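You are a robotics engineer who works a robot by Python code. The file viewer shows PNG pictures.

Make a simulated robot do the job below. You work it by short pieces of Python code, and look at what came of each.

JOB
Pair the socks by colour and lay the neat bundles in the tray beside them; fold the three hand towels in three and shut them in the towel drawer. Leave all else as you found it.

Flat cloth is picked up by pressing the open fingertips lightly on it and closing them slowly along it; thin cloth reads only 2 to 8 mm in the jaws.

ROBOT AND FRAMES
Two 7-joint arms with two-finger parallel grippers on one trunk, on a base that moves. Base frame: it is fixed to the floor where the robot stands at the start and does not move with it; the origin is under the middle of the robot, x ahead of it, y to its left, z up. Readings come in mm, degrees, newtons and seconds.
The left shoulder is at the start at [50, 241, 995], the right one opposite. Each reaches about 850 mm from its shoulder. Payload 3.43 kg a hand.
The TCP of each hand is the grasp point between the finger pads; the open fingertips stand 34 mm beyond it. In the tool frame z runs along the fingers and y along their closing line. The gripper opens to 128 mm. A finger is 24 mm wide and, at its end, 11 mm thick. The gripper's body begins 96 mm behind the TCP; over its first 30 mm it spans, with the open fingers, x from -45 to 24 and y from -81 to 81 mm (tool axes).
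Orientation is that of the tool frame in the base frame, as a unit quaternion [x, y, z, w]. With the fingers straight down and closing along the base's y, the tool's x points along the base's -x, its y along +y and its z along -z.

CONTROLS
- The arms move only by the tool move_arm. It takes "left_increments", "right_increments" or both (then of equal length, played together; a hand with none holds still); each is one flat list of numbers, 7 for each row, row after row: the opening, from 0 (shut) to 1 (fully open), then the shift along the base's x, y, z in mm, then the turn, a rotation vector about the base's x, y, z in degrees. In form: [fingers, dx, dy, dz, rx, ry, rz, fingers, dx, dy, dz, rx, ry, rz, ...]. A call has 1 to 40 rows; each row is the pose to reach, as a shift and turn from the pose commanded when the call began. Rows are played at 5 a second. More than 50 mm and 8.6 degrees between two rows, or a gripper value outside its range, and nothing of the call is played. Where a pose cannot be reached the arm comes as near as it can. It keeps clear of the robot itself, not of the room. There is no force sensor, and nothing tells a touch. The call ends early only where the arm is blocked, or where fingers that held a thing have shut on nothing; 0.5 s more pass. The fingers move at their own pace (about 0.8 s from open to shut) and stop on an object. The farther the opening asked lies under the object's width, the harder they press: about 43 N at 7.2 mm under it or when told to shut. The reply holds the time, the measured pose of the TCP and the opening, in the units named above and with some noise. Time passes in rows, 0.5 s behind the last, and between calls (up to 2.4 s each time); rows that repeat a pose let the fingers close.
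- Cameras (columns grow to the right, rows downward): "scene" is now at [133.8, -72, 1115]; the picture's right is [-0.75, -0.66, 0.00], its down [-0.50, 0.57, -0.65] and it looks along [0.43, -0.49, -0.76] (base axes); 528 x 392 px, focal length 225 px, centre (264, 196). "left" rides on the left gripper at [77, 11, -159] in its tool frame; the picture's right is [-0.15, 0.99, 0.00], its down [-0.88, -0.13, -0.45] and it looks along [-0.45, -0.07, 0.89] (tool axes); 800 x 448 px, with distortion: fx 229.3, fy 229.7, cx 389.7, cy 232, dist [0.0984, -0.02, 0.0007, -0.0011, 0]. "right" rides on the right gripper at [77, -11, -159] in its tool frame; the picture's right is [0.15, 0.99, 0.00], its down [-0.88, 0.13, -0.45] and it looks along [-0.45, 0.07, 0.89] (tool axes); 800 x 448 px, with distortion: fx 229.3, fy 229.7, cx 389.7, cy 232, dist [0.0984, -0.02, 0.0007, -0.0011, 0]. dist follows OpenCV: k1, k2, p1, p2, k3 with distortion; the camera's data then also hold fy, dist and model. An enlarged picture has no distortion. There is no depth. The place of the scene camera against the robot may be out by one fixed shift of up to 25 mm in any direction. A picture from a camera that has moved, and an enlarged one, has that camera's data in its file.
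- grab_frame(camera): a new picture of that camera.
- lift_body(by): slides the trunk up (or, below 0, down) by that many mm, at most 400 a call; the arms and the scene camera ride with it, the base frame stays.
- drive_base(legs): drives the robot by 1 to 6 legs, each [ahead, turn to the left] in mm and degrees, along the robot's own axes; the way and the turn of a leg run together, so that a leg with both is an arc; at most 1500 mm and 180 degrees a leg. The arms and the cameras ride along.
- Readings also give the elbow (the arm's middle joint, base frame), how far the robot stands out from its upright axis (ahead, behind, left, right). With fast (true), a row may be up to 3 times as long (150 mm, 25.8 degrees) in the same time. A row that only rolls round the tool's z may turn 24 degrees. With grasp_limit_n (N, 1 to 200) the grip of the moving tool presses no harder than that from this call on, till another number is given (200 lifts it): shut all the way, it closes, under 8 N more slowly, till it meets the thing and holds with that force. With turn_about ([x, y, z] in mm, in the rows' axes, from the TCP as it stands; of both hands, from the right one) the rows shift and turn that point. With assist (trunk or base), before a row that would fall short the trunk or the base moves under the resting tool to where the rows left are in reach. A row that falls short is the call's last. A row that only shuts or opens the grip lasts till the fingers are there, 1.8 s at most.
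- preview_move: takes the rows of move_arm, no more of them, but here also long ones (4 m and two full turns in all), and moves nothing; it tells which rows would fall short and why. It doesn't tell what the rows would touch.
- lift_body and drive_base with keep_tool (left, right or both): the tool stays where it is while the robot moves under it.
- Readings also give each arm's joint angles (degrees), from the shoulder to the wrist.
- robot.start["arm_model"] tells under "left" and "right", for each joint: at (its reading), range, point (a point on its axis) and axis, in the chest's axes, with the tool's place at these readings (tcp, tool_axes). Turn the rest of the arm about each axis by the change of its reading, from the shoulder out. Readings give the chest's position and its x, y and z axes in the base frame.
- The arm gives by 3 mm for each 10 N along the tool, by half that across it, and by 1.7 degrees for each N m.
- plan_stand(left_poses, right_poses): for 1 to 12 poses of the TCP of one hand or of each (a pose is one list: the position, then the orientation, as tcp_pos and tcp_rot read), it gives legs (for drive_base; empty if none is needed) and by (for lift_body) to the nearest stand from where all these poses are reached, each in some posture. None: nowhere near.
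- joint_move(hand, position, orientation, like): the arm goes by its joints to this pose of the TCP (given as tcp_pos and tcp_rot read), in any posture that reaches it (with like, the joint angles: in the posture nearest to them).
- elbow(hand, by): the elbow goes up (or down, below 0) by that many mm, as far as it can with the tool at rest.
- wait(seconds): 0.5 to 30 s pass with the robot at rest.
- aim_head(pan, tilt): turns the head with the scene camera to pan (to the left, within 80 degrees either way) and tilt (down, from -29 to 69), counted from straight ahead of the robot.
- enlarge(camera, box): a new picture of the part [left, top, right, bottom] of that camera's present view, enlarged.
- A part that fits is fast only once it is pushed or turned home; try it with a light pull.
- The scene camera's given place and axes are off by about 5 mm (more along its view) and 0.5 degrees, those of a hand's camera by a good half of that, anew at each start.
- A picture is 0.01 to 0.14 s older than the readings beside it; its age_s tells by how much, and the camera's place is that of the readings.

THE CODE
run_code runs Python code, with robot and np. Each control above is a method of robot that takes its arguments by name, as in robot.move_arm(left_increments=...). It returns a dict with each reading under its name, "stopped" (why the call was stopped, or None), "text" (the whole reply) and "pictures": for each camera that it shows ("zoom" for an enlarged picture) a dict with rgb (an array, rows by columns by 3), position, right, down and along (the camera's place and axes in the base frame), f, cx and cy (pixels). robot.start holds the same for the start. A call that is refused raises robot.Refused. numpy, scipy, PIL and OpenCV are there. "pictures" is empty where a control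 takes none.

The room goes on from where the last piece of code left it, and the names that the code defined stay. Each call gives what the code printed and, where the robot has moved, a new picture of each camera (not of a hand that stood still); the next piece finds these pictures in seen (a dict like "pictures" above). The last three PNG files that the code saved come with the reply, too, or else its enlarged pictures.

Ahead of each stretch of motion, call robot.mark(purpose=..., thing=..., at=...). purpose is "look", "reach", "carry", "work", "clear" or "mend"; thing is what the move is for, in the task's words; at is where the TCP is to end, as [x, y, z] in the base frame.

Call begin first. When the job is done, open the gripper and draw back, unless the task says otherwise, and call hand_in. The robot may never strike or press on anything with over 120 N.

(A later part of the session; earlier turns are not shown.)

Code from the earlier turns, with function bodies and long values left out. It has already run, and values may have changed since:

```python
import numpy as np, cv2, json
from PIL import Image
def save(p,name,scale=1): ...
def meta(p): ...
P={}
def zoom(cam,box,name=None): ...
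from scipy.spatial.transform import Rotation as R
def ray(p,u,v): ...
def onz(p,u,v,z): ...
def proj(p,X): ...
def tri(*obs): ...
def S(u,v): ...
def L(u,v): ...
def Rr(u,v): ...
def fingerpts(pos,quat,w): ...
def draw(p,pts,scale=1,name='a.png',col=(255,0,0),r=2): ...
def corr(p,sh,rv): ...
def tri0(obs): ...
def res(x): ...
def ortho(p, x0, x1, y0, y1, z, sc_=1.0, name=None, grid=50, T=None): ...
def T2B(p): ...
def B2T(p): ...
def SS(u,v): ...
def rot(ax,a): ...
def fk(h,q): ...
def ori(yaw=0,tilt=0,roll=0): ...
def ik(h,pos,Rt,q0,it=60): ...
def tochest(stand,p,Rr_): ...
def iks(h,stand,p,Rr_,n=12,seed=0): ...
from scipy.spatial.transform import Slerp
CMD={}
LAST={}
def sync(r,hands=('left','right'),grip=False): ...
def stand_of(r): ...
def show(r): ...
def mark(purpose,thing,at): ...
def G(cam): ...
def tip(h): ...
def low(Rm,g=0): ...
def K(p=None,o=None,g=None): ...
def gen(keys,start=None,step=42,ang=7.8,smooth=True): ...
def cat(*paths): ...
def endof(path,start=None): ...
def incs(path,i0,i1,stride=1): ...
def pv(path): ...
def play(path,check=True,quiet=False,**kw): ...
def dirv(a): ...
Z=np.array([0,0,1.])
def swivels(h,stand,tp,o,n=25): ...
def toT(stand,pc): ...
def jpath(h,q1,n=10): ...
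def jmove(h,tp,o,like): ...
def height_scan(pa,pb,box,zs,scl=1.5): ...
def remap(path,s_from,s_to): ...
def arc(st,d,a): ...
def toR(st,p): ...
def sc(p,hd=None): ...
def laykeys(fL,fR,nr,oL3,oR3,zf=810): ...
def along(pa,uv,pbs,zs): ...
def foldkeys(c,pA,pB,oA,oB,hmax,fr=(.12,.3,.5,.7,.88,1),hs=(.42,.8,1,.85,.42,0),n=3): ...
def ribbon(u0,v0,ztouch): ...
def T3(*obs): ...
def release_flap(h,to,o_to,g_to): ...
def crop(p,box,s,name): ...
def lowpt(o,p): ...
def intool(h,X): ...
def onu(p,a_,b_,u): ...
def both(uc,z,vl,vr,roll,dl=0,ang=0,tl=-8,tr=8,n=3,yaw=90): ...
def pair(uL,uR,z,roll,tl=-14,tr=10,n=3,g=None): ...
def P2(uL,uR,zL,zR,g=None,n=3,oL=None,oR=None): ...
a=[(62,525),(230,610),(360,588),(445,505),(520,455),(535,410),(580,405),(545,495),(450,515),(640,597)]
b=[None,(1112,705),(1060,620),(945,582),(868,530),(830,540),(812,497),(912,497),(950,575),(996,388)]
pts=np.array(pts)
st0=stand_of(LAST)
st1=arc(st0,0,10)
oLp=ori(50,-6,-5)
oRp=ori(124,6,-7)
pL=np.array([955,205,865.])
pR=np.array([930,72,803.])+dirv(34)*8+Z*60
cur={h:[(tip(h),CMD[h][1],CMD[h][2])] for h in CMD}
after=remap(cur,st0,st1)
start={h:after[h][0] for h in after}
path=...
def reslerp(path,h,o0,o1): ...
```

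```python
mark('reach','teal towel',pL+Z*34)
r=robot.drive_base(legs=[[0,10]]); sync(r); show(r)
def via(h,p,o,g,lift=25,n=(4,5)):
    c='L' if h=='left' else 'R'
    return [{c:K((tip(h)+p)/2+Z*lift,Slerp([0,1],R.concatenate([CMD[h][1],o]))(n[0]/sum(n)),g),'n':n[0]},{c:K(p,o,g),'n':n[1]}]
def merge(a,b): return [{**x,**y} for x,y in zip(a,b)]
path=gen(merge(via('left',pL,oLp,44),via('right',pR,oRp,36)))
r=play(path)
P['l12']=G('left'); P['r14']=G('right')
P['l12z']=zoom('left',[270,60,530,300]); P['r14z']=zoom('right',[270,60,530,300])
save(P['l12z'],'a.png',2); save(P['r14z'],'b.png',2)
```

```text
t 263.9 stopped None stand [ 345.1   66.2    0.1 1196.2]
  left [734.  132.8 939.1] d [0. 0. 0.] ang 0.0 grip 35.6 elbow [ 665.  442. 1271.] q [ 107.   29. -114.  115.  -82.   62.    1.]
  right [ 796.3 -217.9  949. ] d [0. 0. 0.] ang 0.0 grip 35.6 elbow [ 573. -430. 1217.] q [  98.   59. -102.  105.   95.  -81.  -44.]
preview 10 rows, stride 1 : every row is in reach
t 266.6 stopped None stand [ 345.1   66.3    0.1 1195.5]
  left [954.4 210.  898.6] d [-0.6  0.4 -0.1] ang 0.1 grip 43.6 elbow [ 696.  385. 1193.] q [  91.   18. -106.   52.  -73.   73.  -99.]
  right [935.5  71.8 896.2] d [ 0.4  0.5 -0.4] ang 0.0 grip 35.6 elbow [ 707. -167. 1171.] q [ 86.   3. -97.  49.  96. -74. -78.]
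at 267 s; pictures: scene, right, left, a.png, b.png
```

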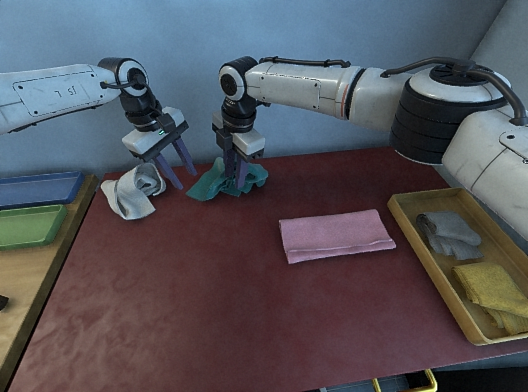

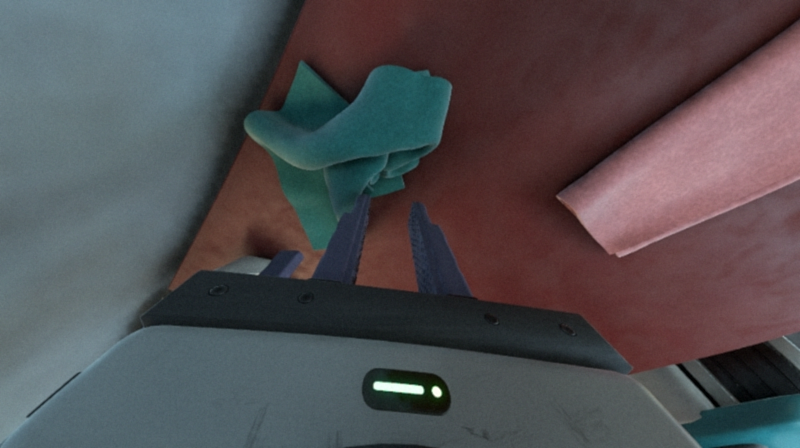

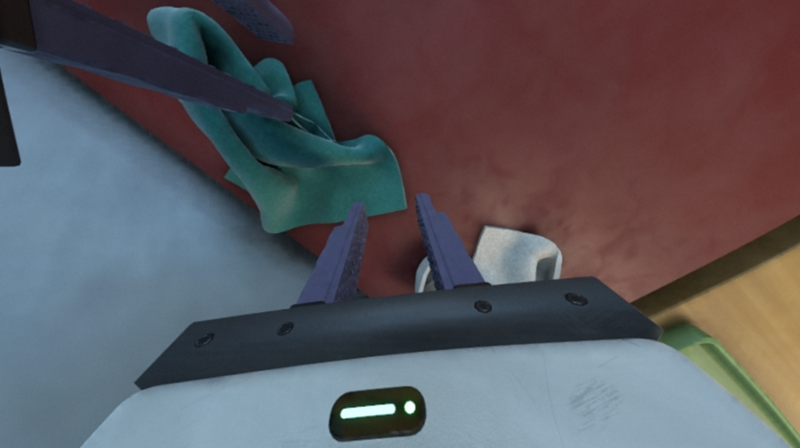

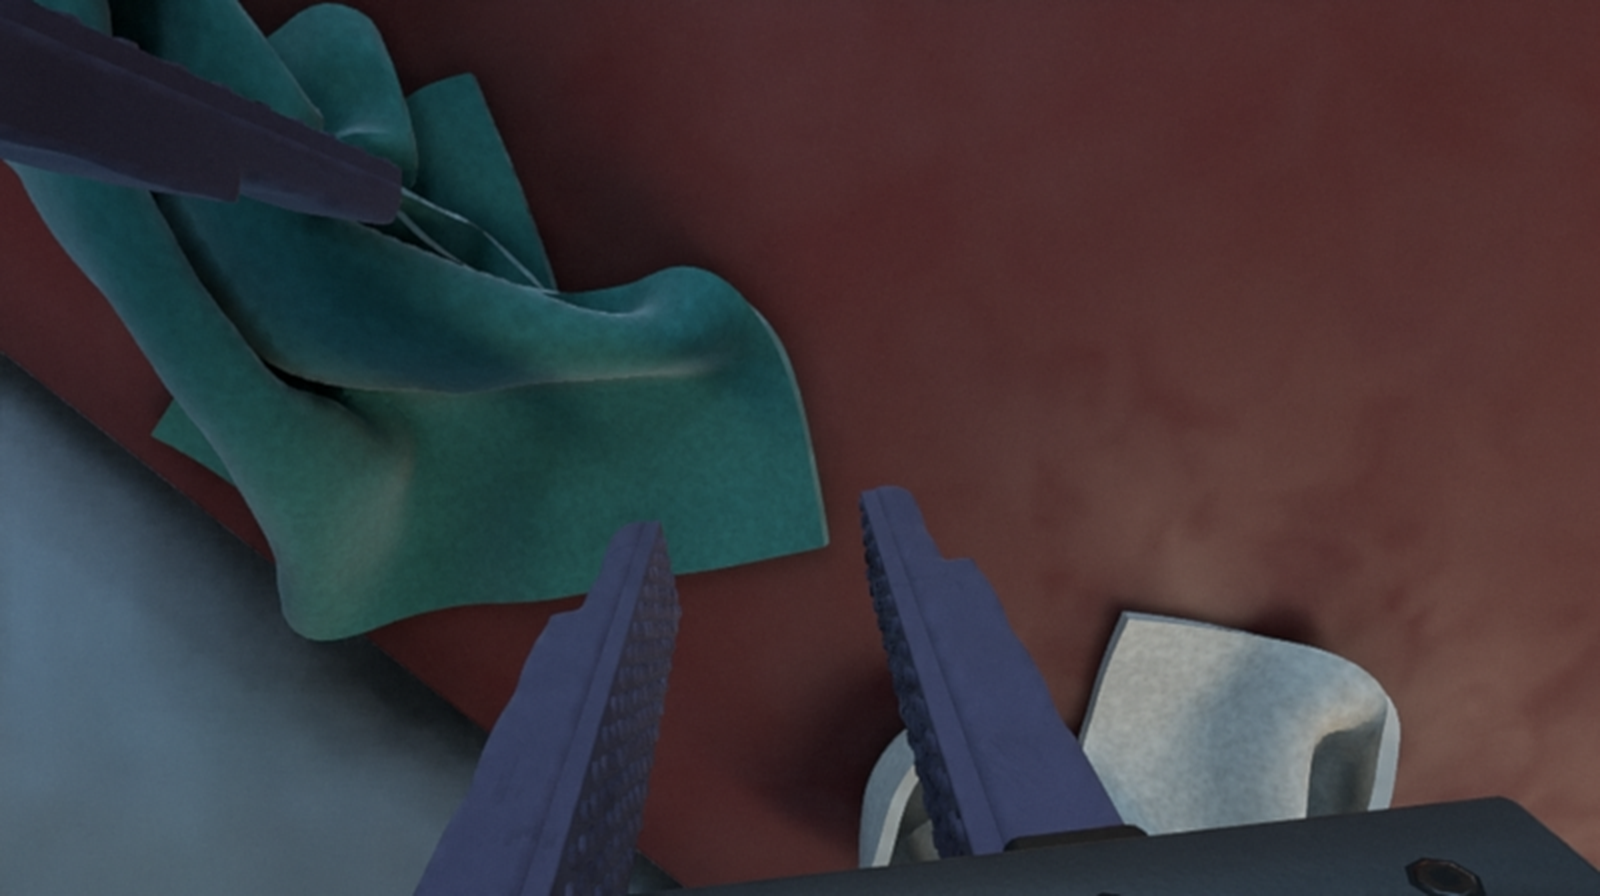

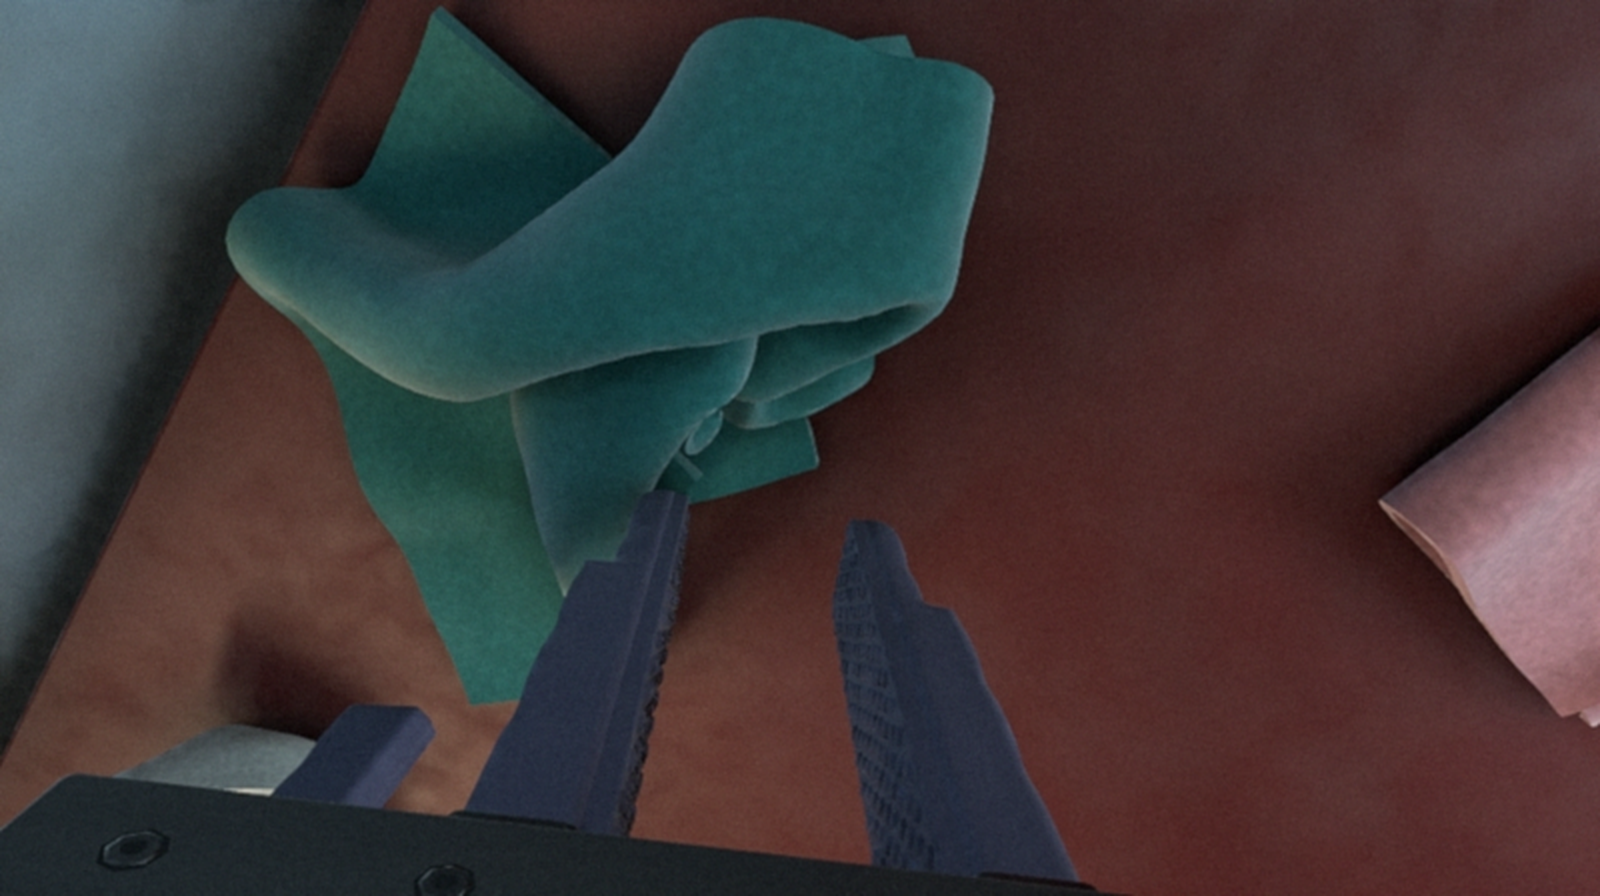

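```python
lz,rz=P['l12z'],P['r14z']
print('cL',T3((lz,413,272),(rz,235.5,351.5)),T3((lz,413,272),(rz,235.5,351.5),(P['tt'],31,260)))
print('c2',T3((lz,236,36.5),(rz,409,232)),T3((lz,236,36.5),(rz,409,232),(P['tt'],320,297)))
print('c3',T3((lz,76,217),(rz,220,4)))
print('white c1',T3((lz,562,308),(P['tw'],361,320)))
for z in (803,807,811): print(z,B2T(onz(lz,413,272,z)),B2T(onz(rz,235.5,351.5,z)),B2T(onz(lz,236,36.5,z)),B2T(onz(rz,409,232,z)))
def feet(o,p,g):
    out=[]
    for s in (1,-1):
        out.append([np.array(p)+o.apply([x,s*y,0]) for x,y in ((12,g/2),(-12,g/2),(-12,g/2+11),(12,g/2+11))])
    return np.array(out)
def overlay(pic,polys,name,s=2,box=None):
    im=cv2.resize(np.asarray(pic['rgb']).astype(np.uint8),None,fx=s,fy=s,interpolation=cv2.INTER_CUBIC)
    for q in polys:
        uv=(proj(pic,T2B(np.array(q)))*s).round().astype(np.int32); cv2.polylines(im,[uv],True,(255,255,0),1)
    if box: im=im[box[1]*s:box[3]*s,box[0]*s:box[2]*s]
    Image.fromarray(im).save(name)
gL=np.array([955,205,804.5]); gR=np.array([930,72,805.])+dirv(34)*8
F=np.r_[feet(oLp,gL,44),feet(oRp,gR,36)]
print(F[...,2].round(1))
overlay(lz,F,'a.png'); overlay(rz,F,'b.png'); overlay(P['tl2'],F,'c.png')
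```

```text
cL (array([957.4, 224.4, 804.8]), [0.9, 0.9]) (array([957.7, 223.7, 808. ]), [1.8, 1.6, 2.2])
c2 (array([929.6,  70.8, 803.4]), [1.4, 1.4]) (array([929.8,  71.8, 804.9]), [1.8, 1.6, 1.7])
c3 (array([1070.8,   50.7,  809.9]), [0.9, 0.9])
white c1 (array([910.9, 303.2, 808.4]), [0.8, 0.8])
803 [957.  224.3 803. ] [958.  226.6 803. ] [928.4  70.1 803. ] [930.8  71.5 803. ]
807 [956.  223.6 807. ] [958.4 222.8 807. ] [927.9  71.8 807. ] [931.6  70.1 807. ]
811 [955.1 222.9 811. ] [958.7 218.9 811. ] [927.4  73.4 811. ] [932.4  68.8 811. ]
[[803.8 801.3 800.4 802.9]
 [807.7 805.2 806.1 808.6]
 [801.6 804.1 802.7 800.2]
 [805.9 808.4 809.8 807.3]]
at 267 s; pictures: a.png, b.png, c.png
```

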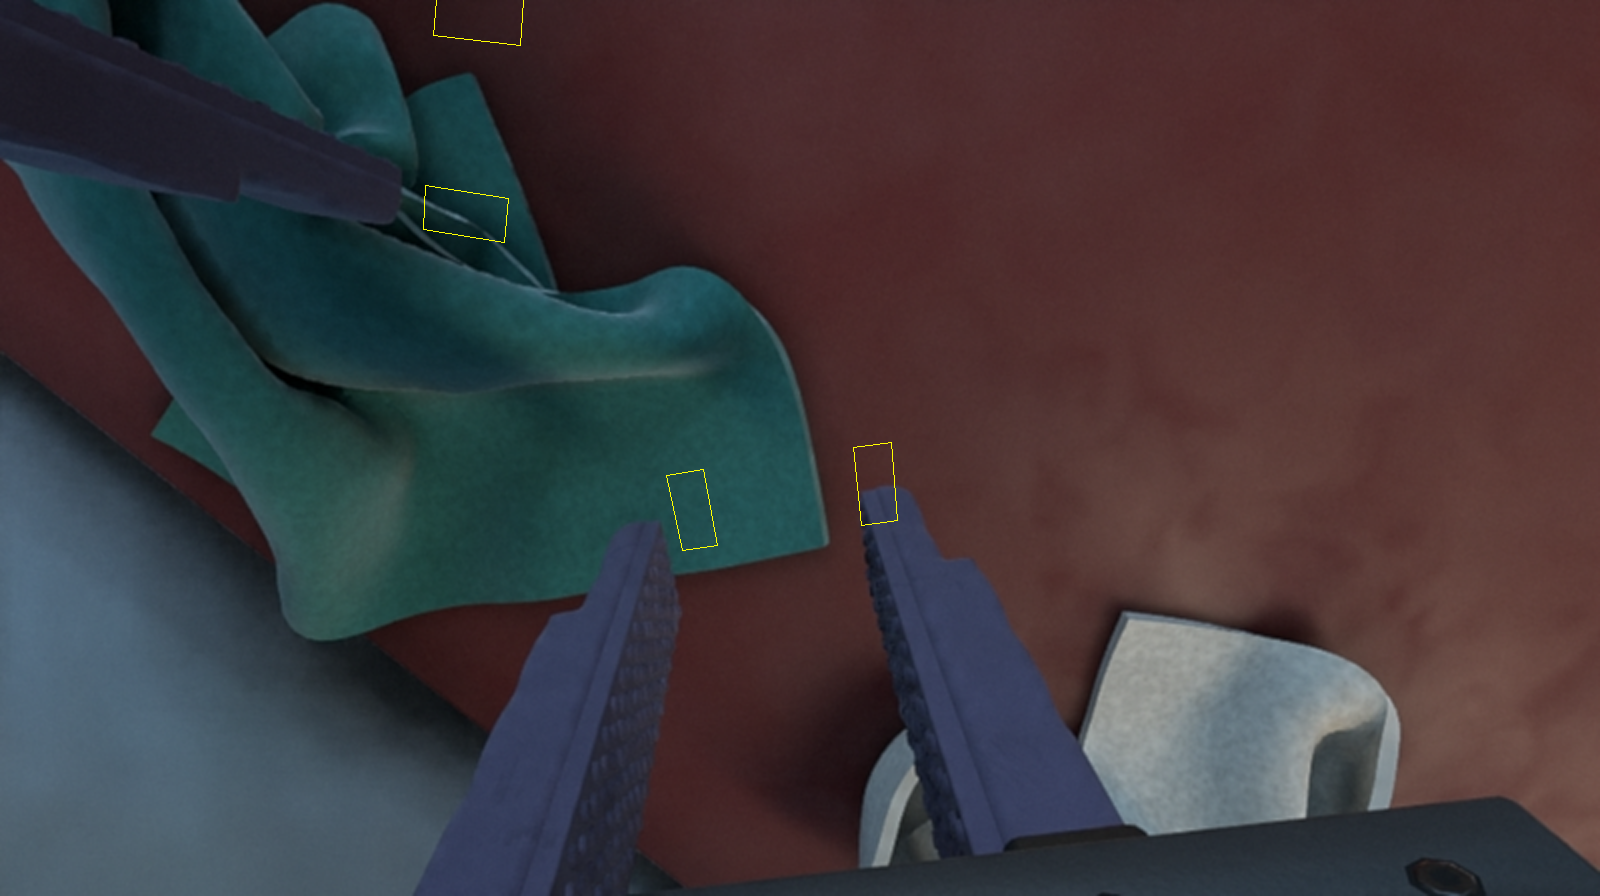

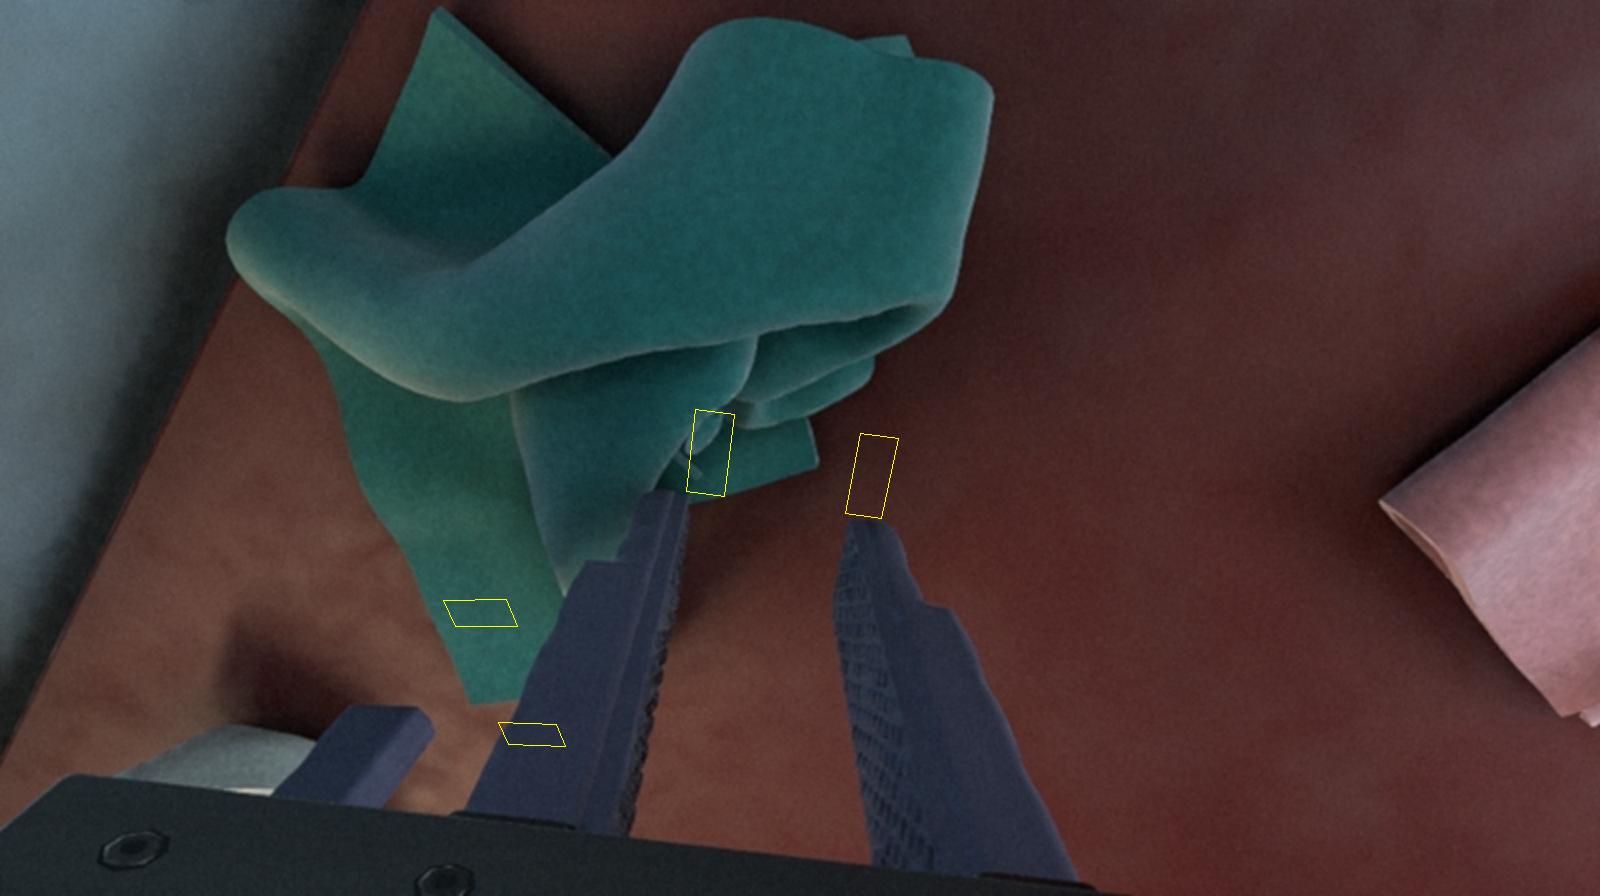

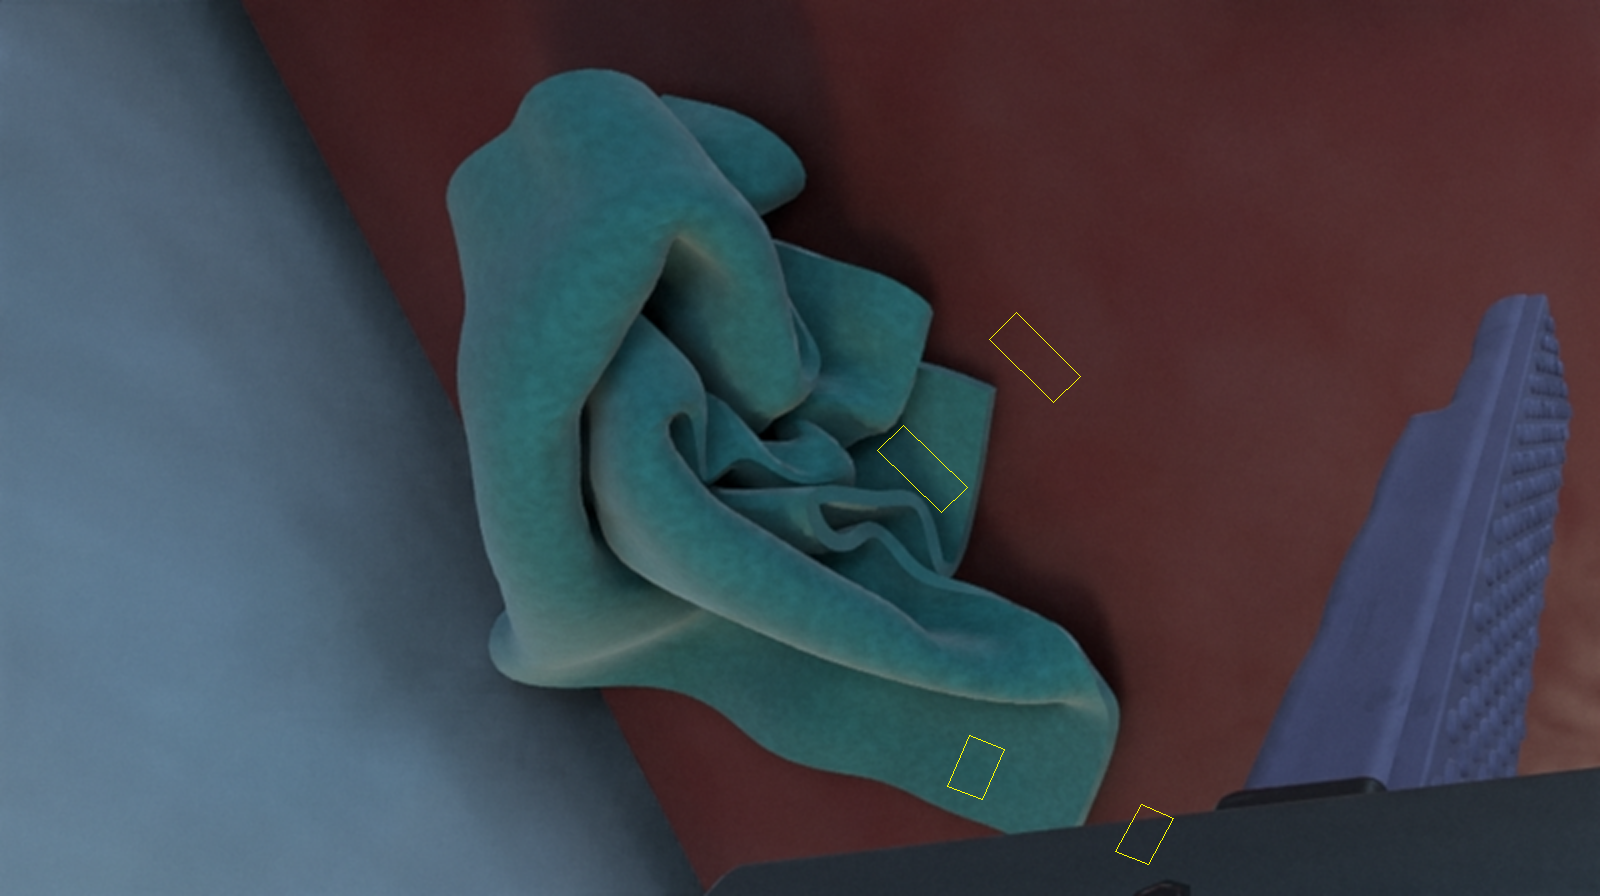

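```python
oLp=ori(53,-3,-3.8); oRp=ori(121,3,-4.2)
gL=np.array([955.5,206,0.]); gL[2]=801.4+low(oLp,44)
gR=np.array([930,71,0.])+dirv(31)*9; gR[2]=801.4+low(oRp,36)
print(gL,gR)
def closing(p,o,g0,sign):
    "rows that shut the jaws while the finger on the side sign*tool_y stays put"
    y=o.apply([0,sign,0]); y=np.array([y[0],y[1],0]); y/=np.linalg.norm(y)
    return [K(p+y*(g0-13)/2,o,13),K(p+y*(g0-4)/2,o,0),K(p+y*(g0-4)/2,o,0)]
cl=closing(gL,oLp,44,-1); cr=closing(gR,oRp,36,-1); print(cl[1][0],cr[1][0])
down=gen([dict(L=K(gL+Z*14,oLp),R=K(gR+Z*14,oRp),n=4),dict(L=K(gL),R=K(gR),n=3),dict(n=1)])
shut=gen([dict(L=cl[i],R=cr[i],n=n) for i,n in enumerate((7,2,1))],start=endof(down),smooth=False)
mark('reach','teal towel',gL+Z*34)
r=play(cat(down,shut))
save(zoom('left',[310,130,470,260]),'a.png'); save(zoom('right',[310,130,470,260]),'b.png'); save(zoom('scene',[160,130,300,234]),'c.png',2)
```

```text
[955.5 206.  803.8] [937.7  75.6 803.7]
[971.5 194.  803.8] [951.5  83.8 803.7]
preview 18 rows, stride 1 : every row is in reach
t 270.2 stopped None stand [ 345.1   66.3    0.1 1195.5]
  left [970.8 197.3 838.5] d [-0.   0.5  0.8] ang 0.3 grip 2.6 elbow [ 702.  336. 1155.] q [  84.    9. -108.   38.  -75.   70. -100.]
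  right [949.9  81.1 838.3] d [-0.3  0.   0.7] ang 0.2 grip 0.0 elbow [ 691.  -94. 1135.] q [ 79. -11. -97.  24.  93. -74. -86.]
at 270 s; pictures: scene, right, left, a.png, b.png, c.png
```

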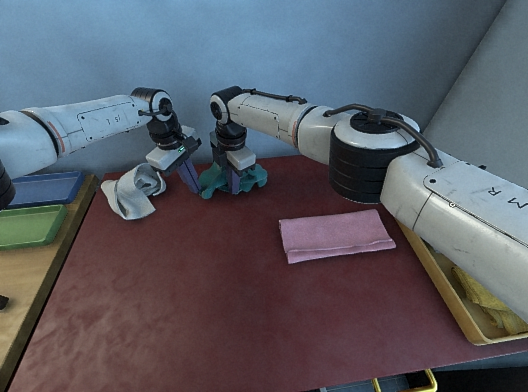

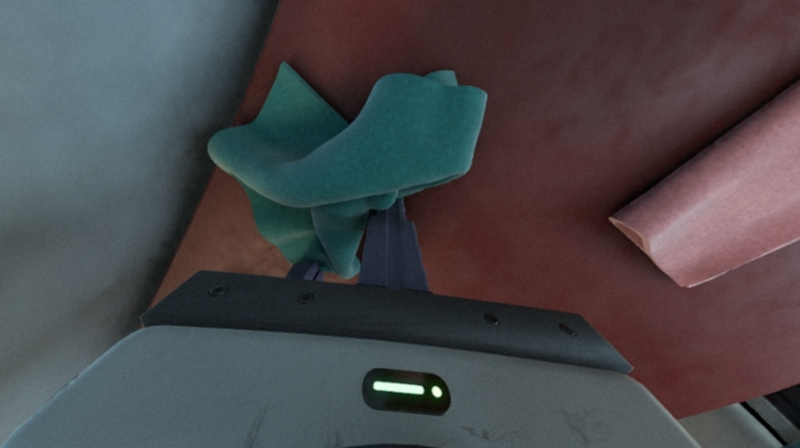

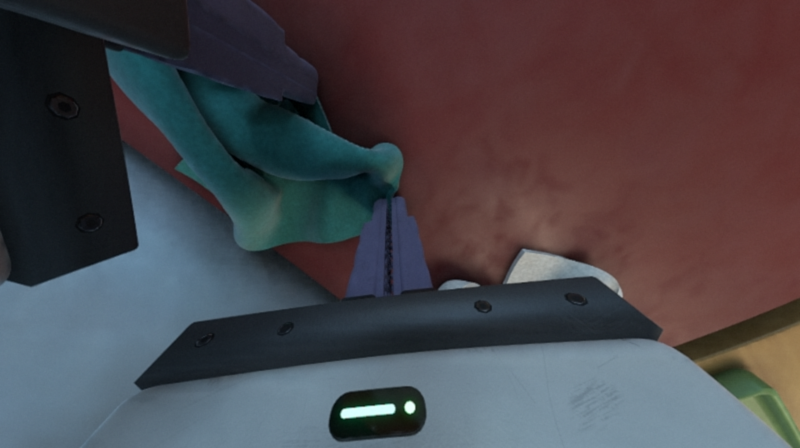

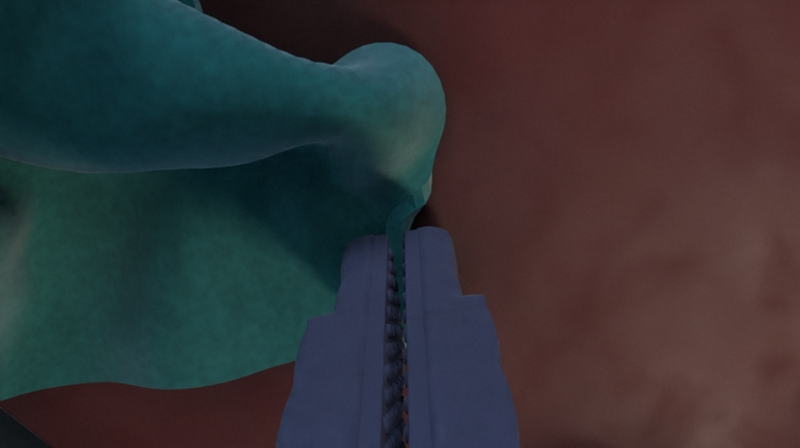

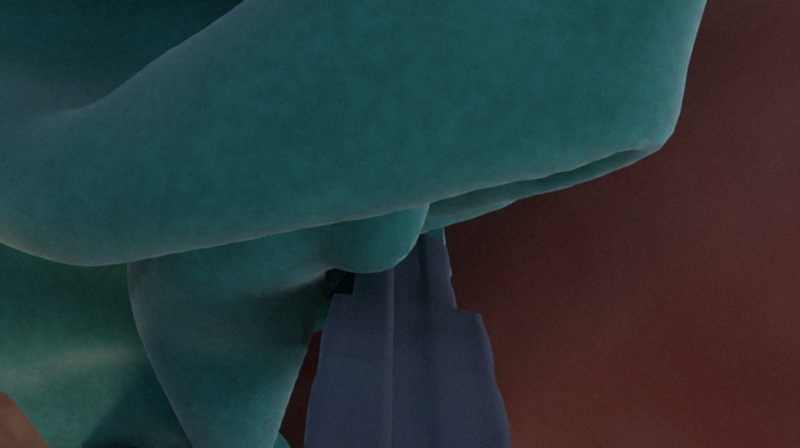

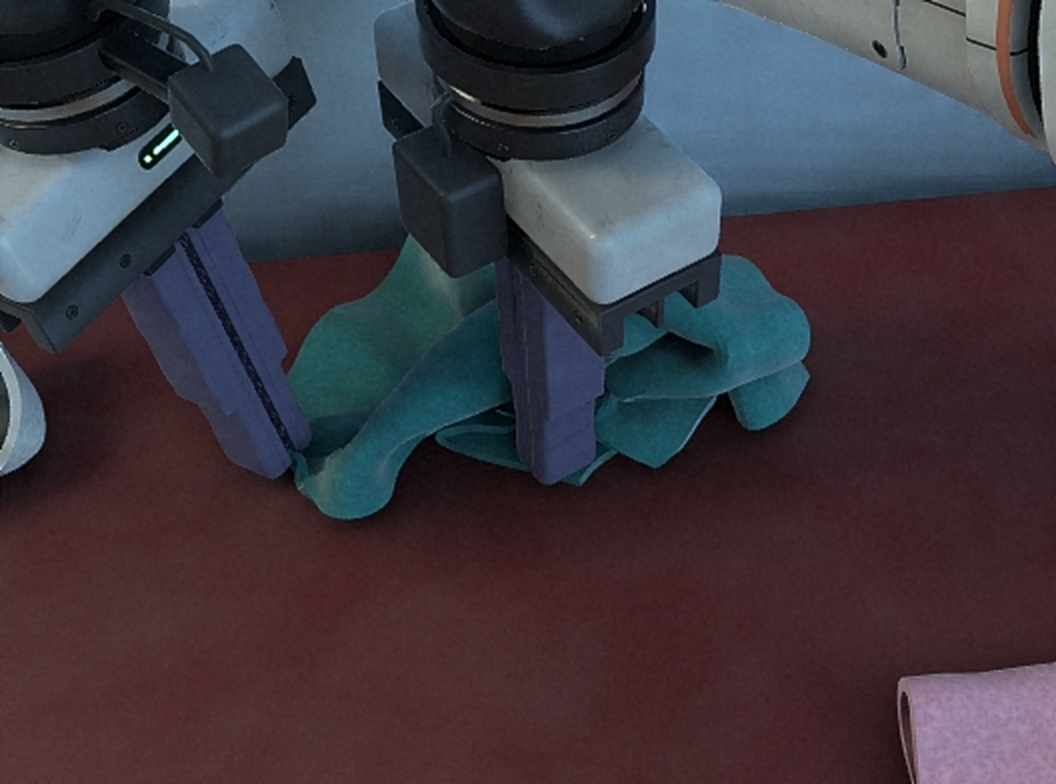

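```python
P['z20']=sc(zoom('scene',[200,165,266,214])); save(P['z20'],'a.png',2)
P['z21']=zoom('left',[240,50,380,160]); save(P['z21'],'b.png',2)
P['z22']=zoom('right',[370,160,480,230]); save(P['z22'],'c.png',2)
```

```text
at 270 s; pictures: a.png, b.png, c.png
```

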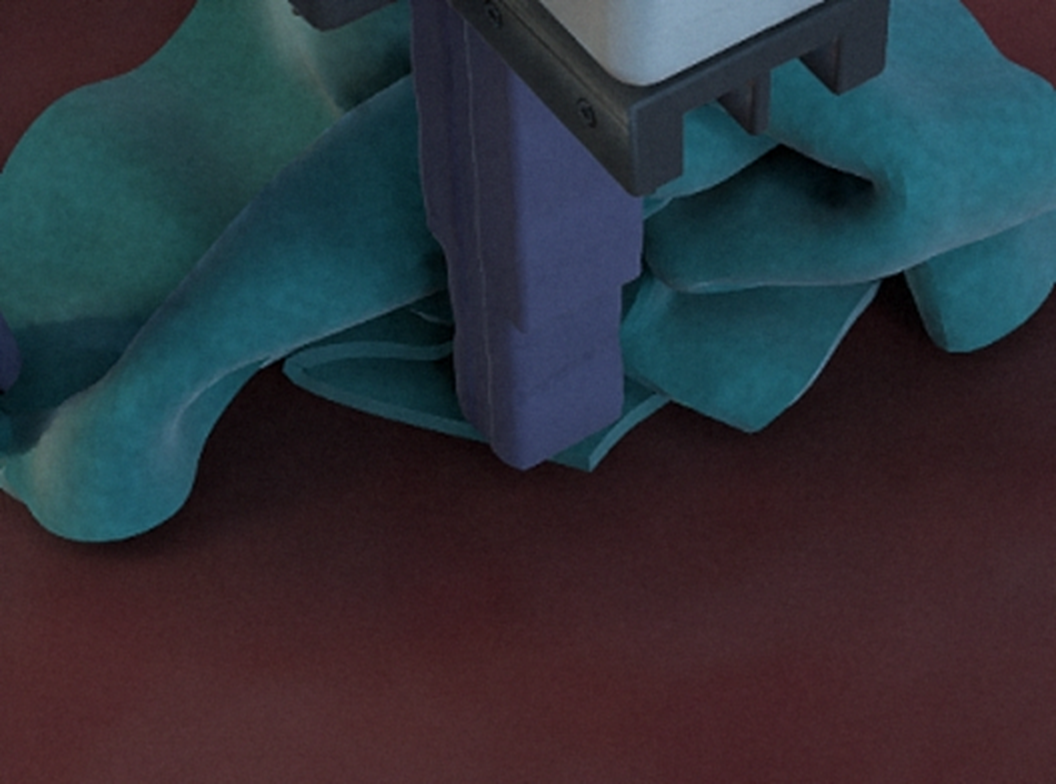

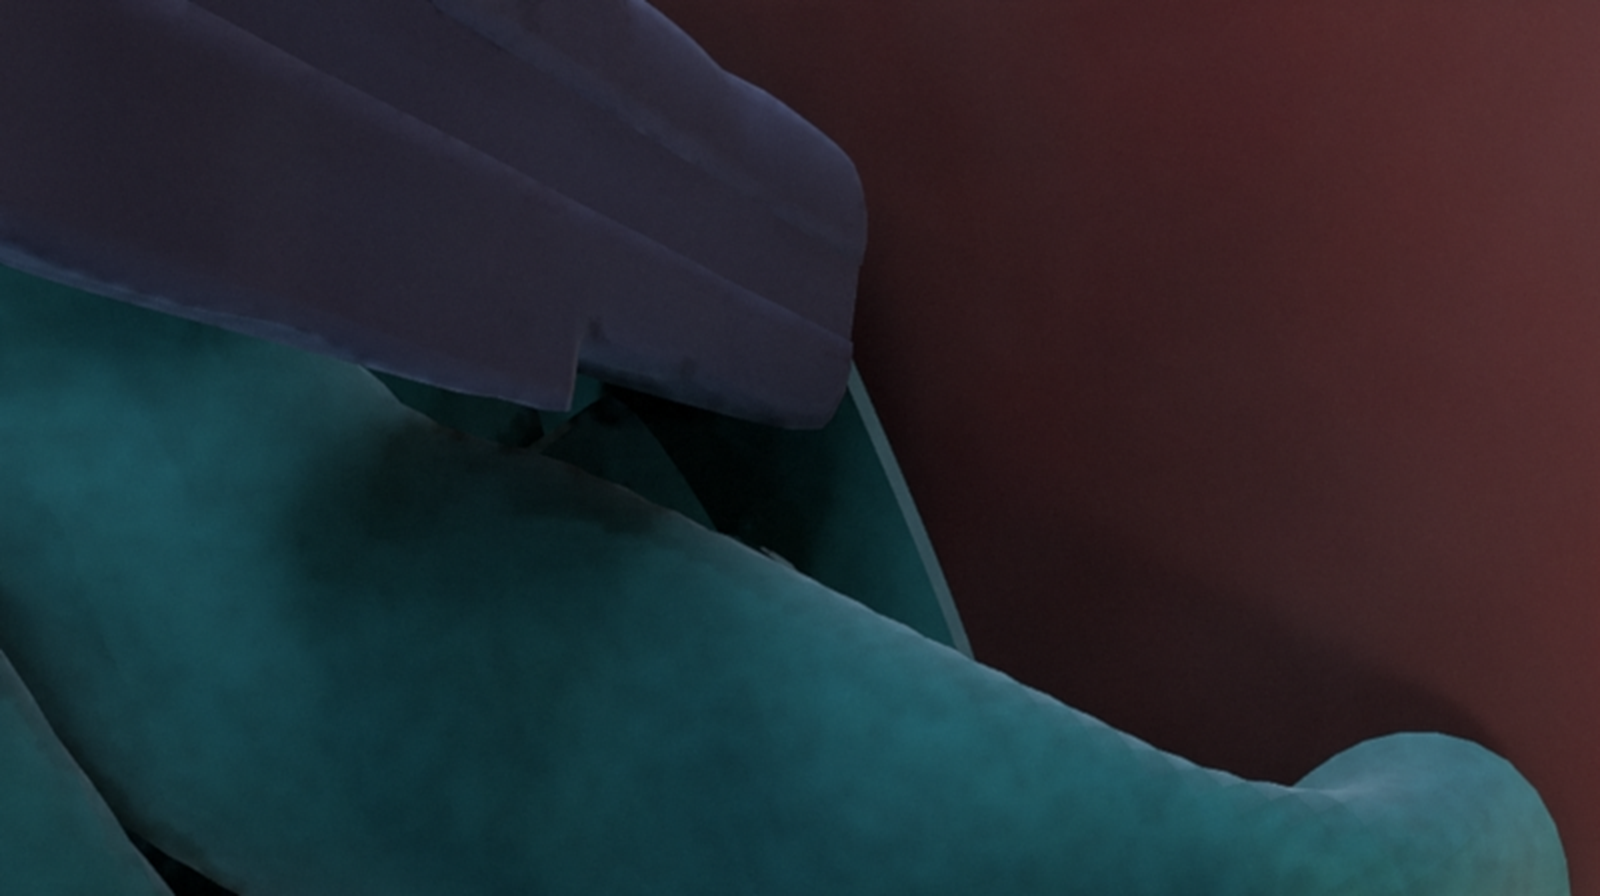

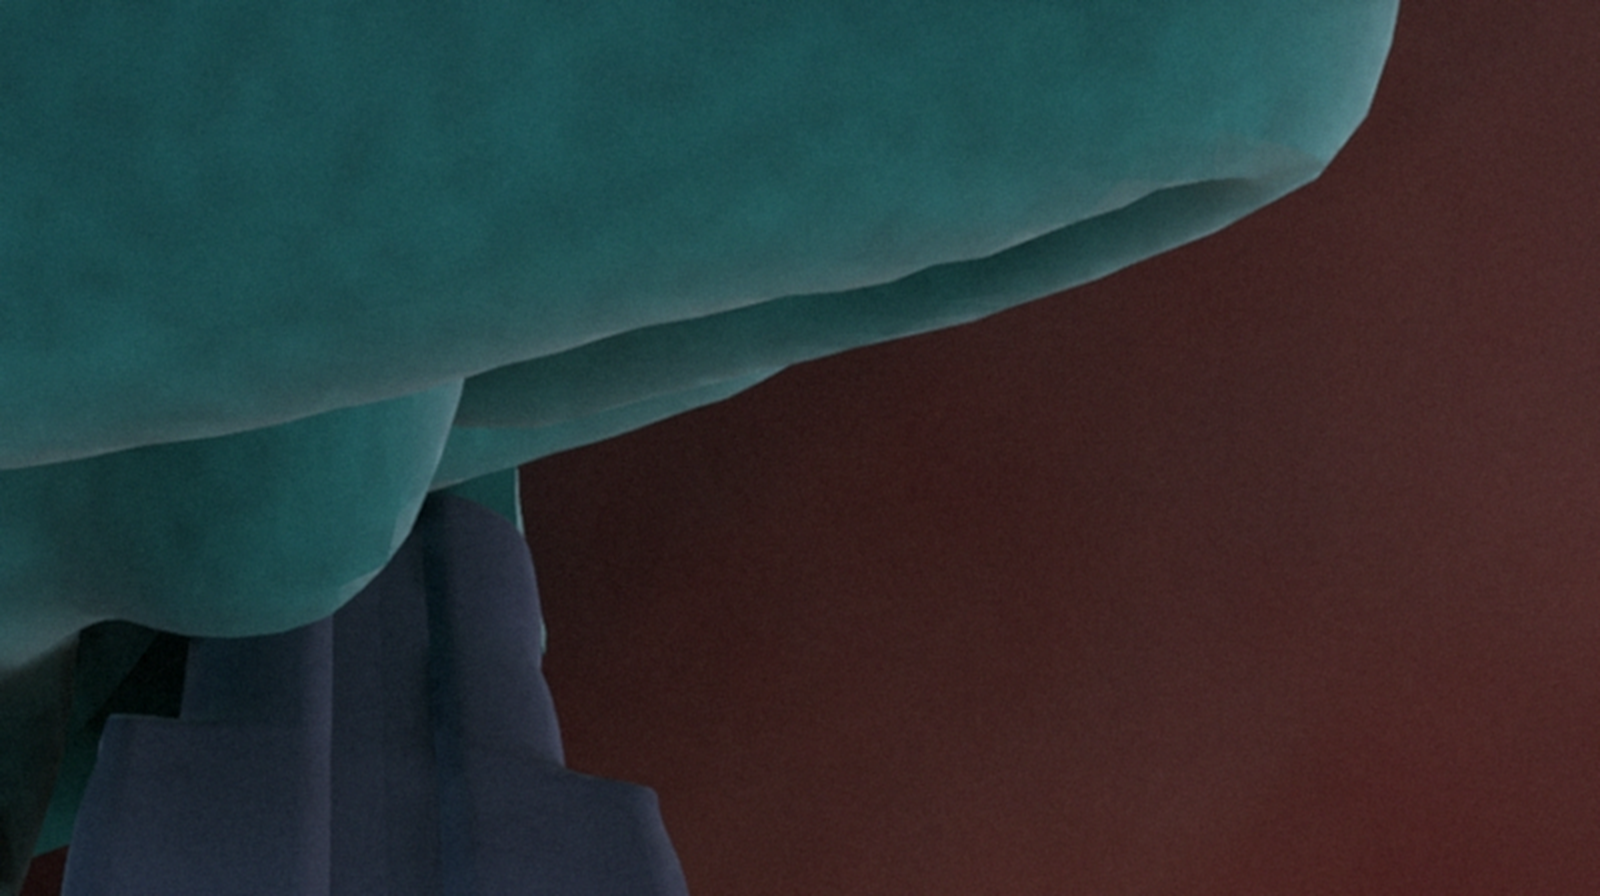

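```python
z=P['z20']
for nm,px,zz in [('tip',(590,462),803.5),('edgeB',(665,398),805),('flap2 tip',(750,430),803),('flap2 left',(628,365),812),('edgeA bend',(290,365),808),('edgeA',(485,432),803.5),('finger corner',(522,468),801)]:
    print(nm,B2T(onz(z,px[0]/2,px[1]/2,zz)))
print(feet(CMD['right'][1],tip('right'),0).round(1))
overlay(z,feet(CMD['right'][1],tip('right'),0),'a.png')
```

```text
tip [940.4  76.5 803.5]
edgeB [952.8  61.8 805. ]
flap2 tip [944.6  46.9 803. ]
flap2 left [955.5  67.9 812. ]
edgeA bend [967.8 130.2 808. ]
edgeA [950.3  95.3 803.5]
finger corner [942.8  89.1 801. ]
[[[957.6  73.6 803.1]
  [945.3  94.1 804.3]
  [935.9  88.5 803.5]
  [948.2  67.9 802.3]]

 [[957.6  73.6 803.1]
  [945.3  94.1 804.3]
  [954.7  99.7 805.1]
  [967.1  79.2 803.9]]]
at 270 s; pictures: a.png
```

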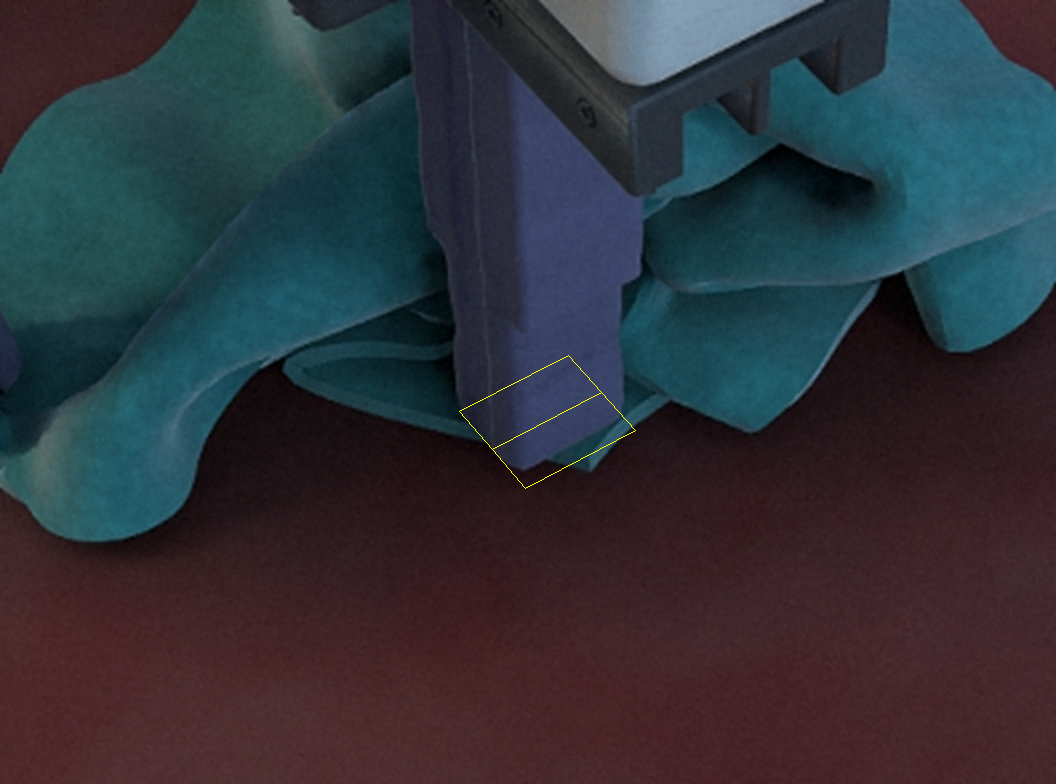

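```python
p=tip('right'); oD=ori(121,0,0); q=p+dirv(203)*28
mark('mend','teal towel',q+Z*44)
r=play(gen([dict(R=K([p[0],p[1],802.0],oD),n=2),dict(R=K([q[0],q[1],802.0]),n=5),dict(n=1),dict(R=K([q[0],q[1],815],None,0),n=2),dict(R=K([q[0]-3,q[1],832],ori(115,2,-4),46),n=4)],smooth=False))
P['z20']=sc(zoom('scene',[200,165,280,224])); save(P['z20'],'a.png',2)
P['z22']=zoom('right',[310,130,470,260]); save(P['z22'],'b.png',2)
```

```text
preview 14 rows, stride 1 : right hand would fall short: row 2, 3, 4 (row 2: the arm is stretched; short by 3.0 mm and 3.0 degrees; another posture of the arm reaches the last pose; with assist the robot looks for a place from which the rows are in reach)
Traceback (most recent call last):
  File "code114", line 3, in <module>
    r=play(gen([dict(R=K([p[0],p[1],802.0],oD),n=2),dict(R=K([q[0],q[1],802.0]),n=5),dict(n=1),dict(R=K([q[0],q[1],815],None,0),n=2),dict(R=K([q[0]-3,q[1],832],ori(115,2,-4),46),n=4)],smooth=False))
  File "code15", line 55, in play
    if check and not pv(path): raise RuntimeError('preview failed')
                               ^^^^^^^^^^^^^^^^^^^^^^^^^^^^^^^^^^^^
RuntimeError: preview failed
at 270 s; pictures: scene
```

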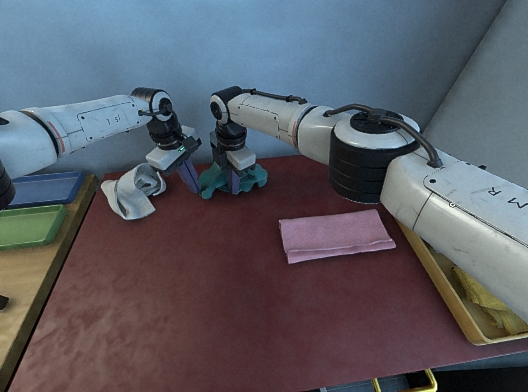

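```python
oD=ori(121,1,-4.4)
r=play(gen([dict(R=K([p[0],p[1],802.2],oD),n=2),dict(R=K([q[0],q[1],802.0],ori(121,0.5,-2.5)),n=5),dict(n=1),dict(R=K([q[0],q[1],815],None,0),n=2),dict(R=K([q[0]-3,q[1],832],ori(115,2,-4),46),n=4)],smooth=False))
P['z20']=sc(zoom('scene',[200,165,280,224])); save(P['z20'],'a.png',2)
P['z22']=zoom('right',[310,130,470,260]); save(P['z22'],'b.png',2)
```

```text
preview 14 rows, stride 1 : every row is in reach
t 273.5 stopped None stand [ 345.1   66.3    0.1 1196.7]
  left [970.6 197.4 838.4] d [-0.2  0.6  0.7] ang 0.3 grip 2.6 elbow [ 702.  336. 1155.] q [  84.    9. -108.   38.  -75.   70. -100.]
  right [921.5  71.7 866.3] d [0.5 0.9 0.4] ang 0.3 grip 45.8 elbow [ 706. -154. 1161.] q [  84.    0. -100.   49.   92.  -74.  -65.]
at 274 s; pictures: scene, right, a.png, b.png
```

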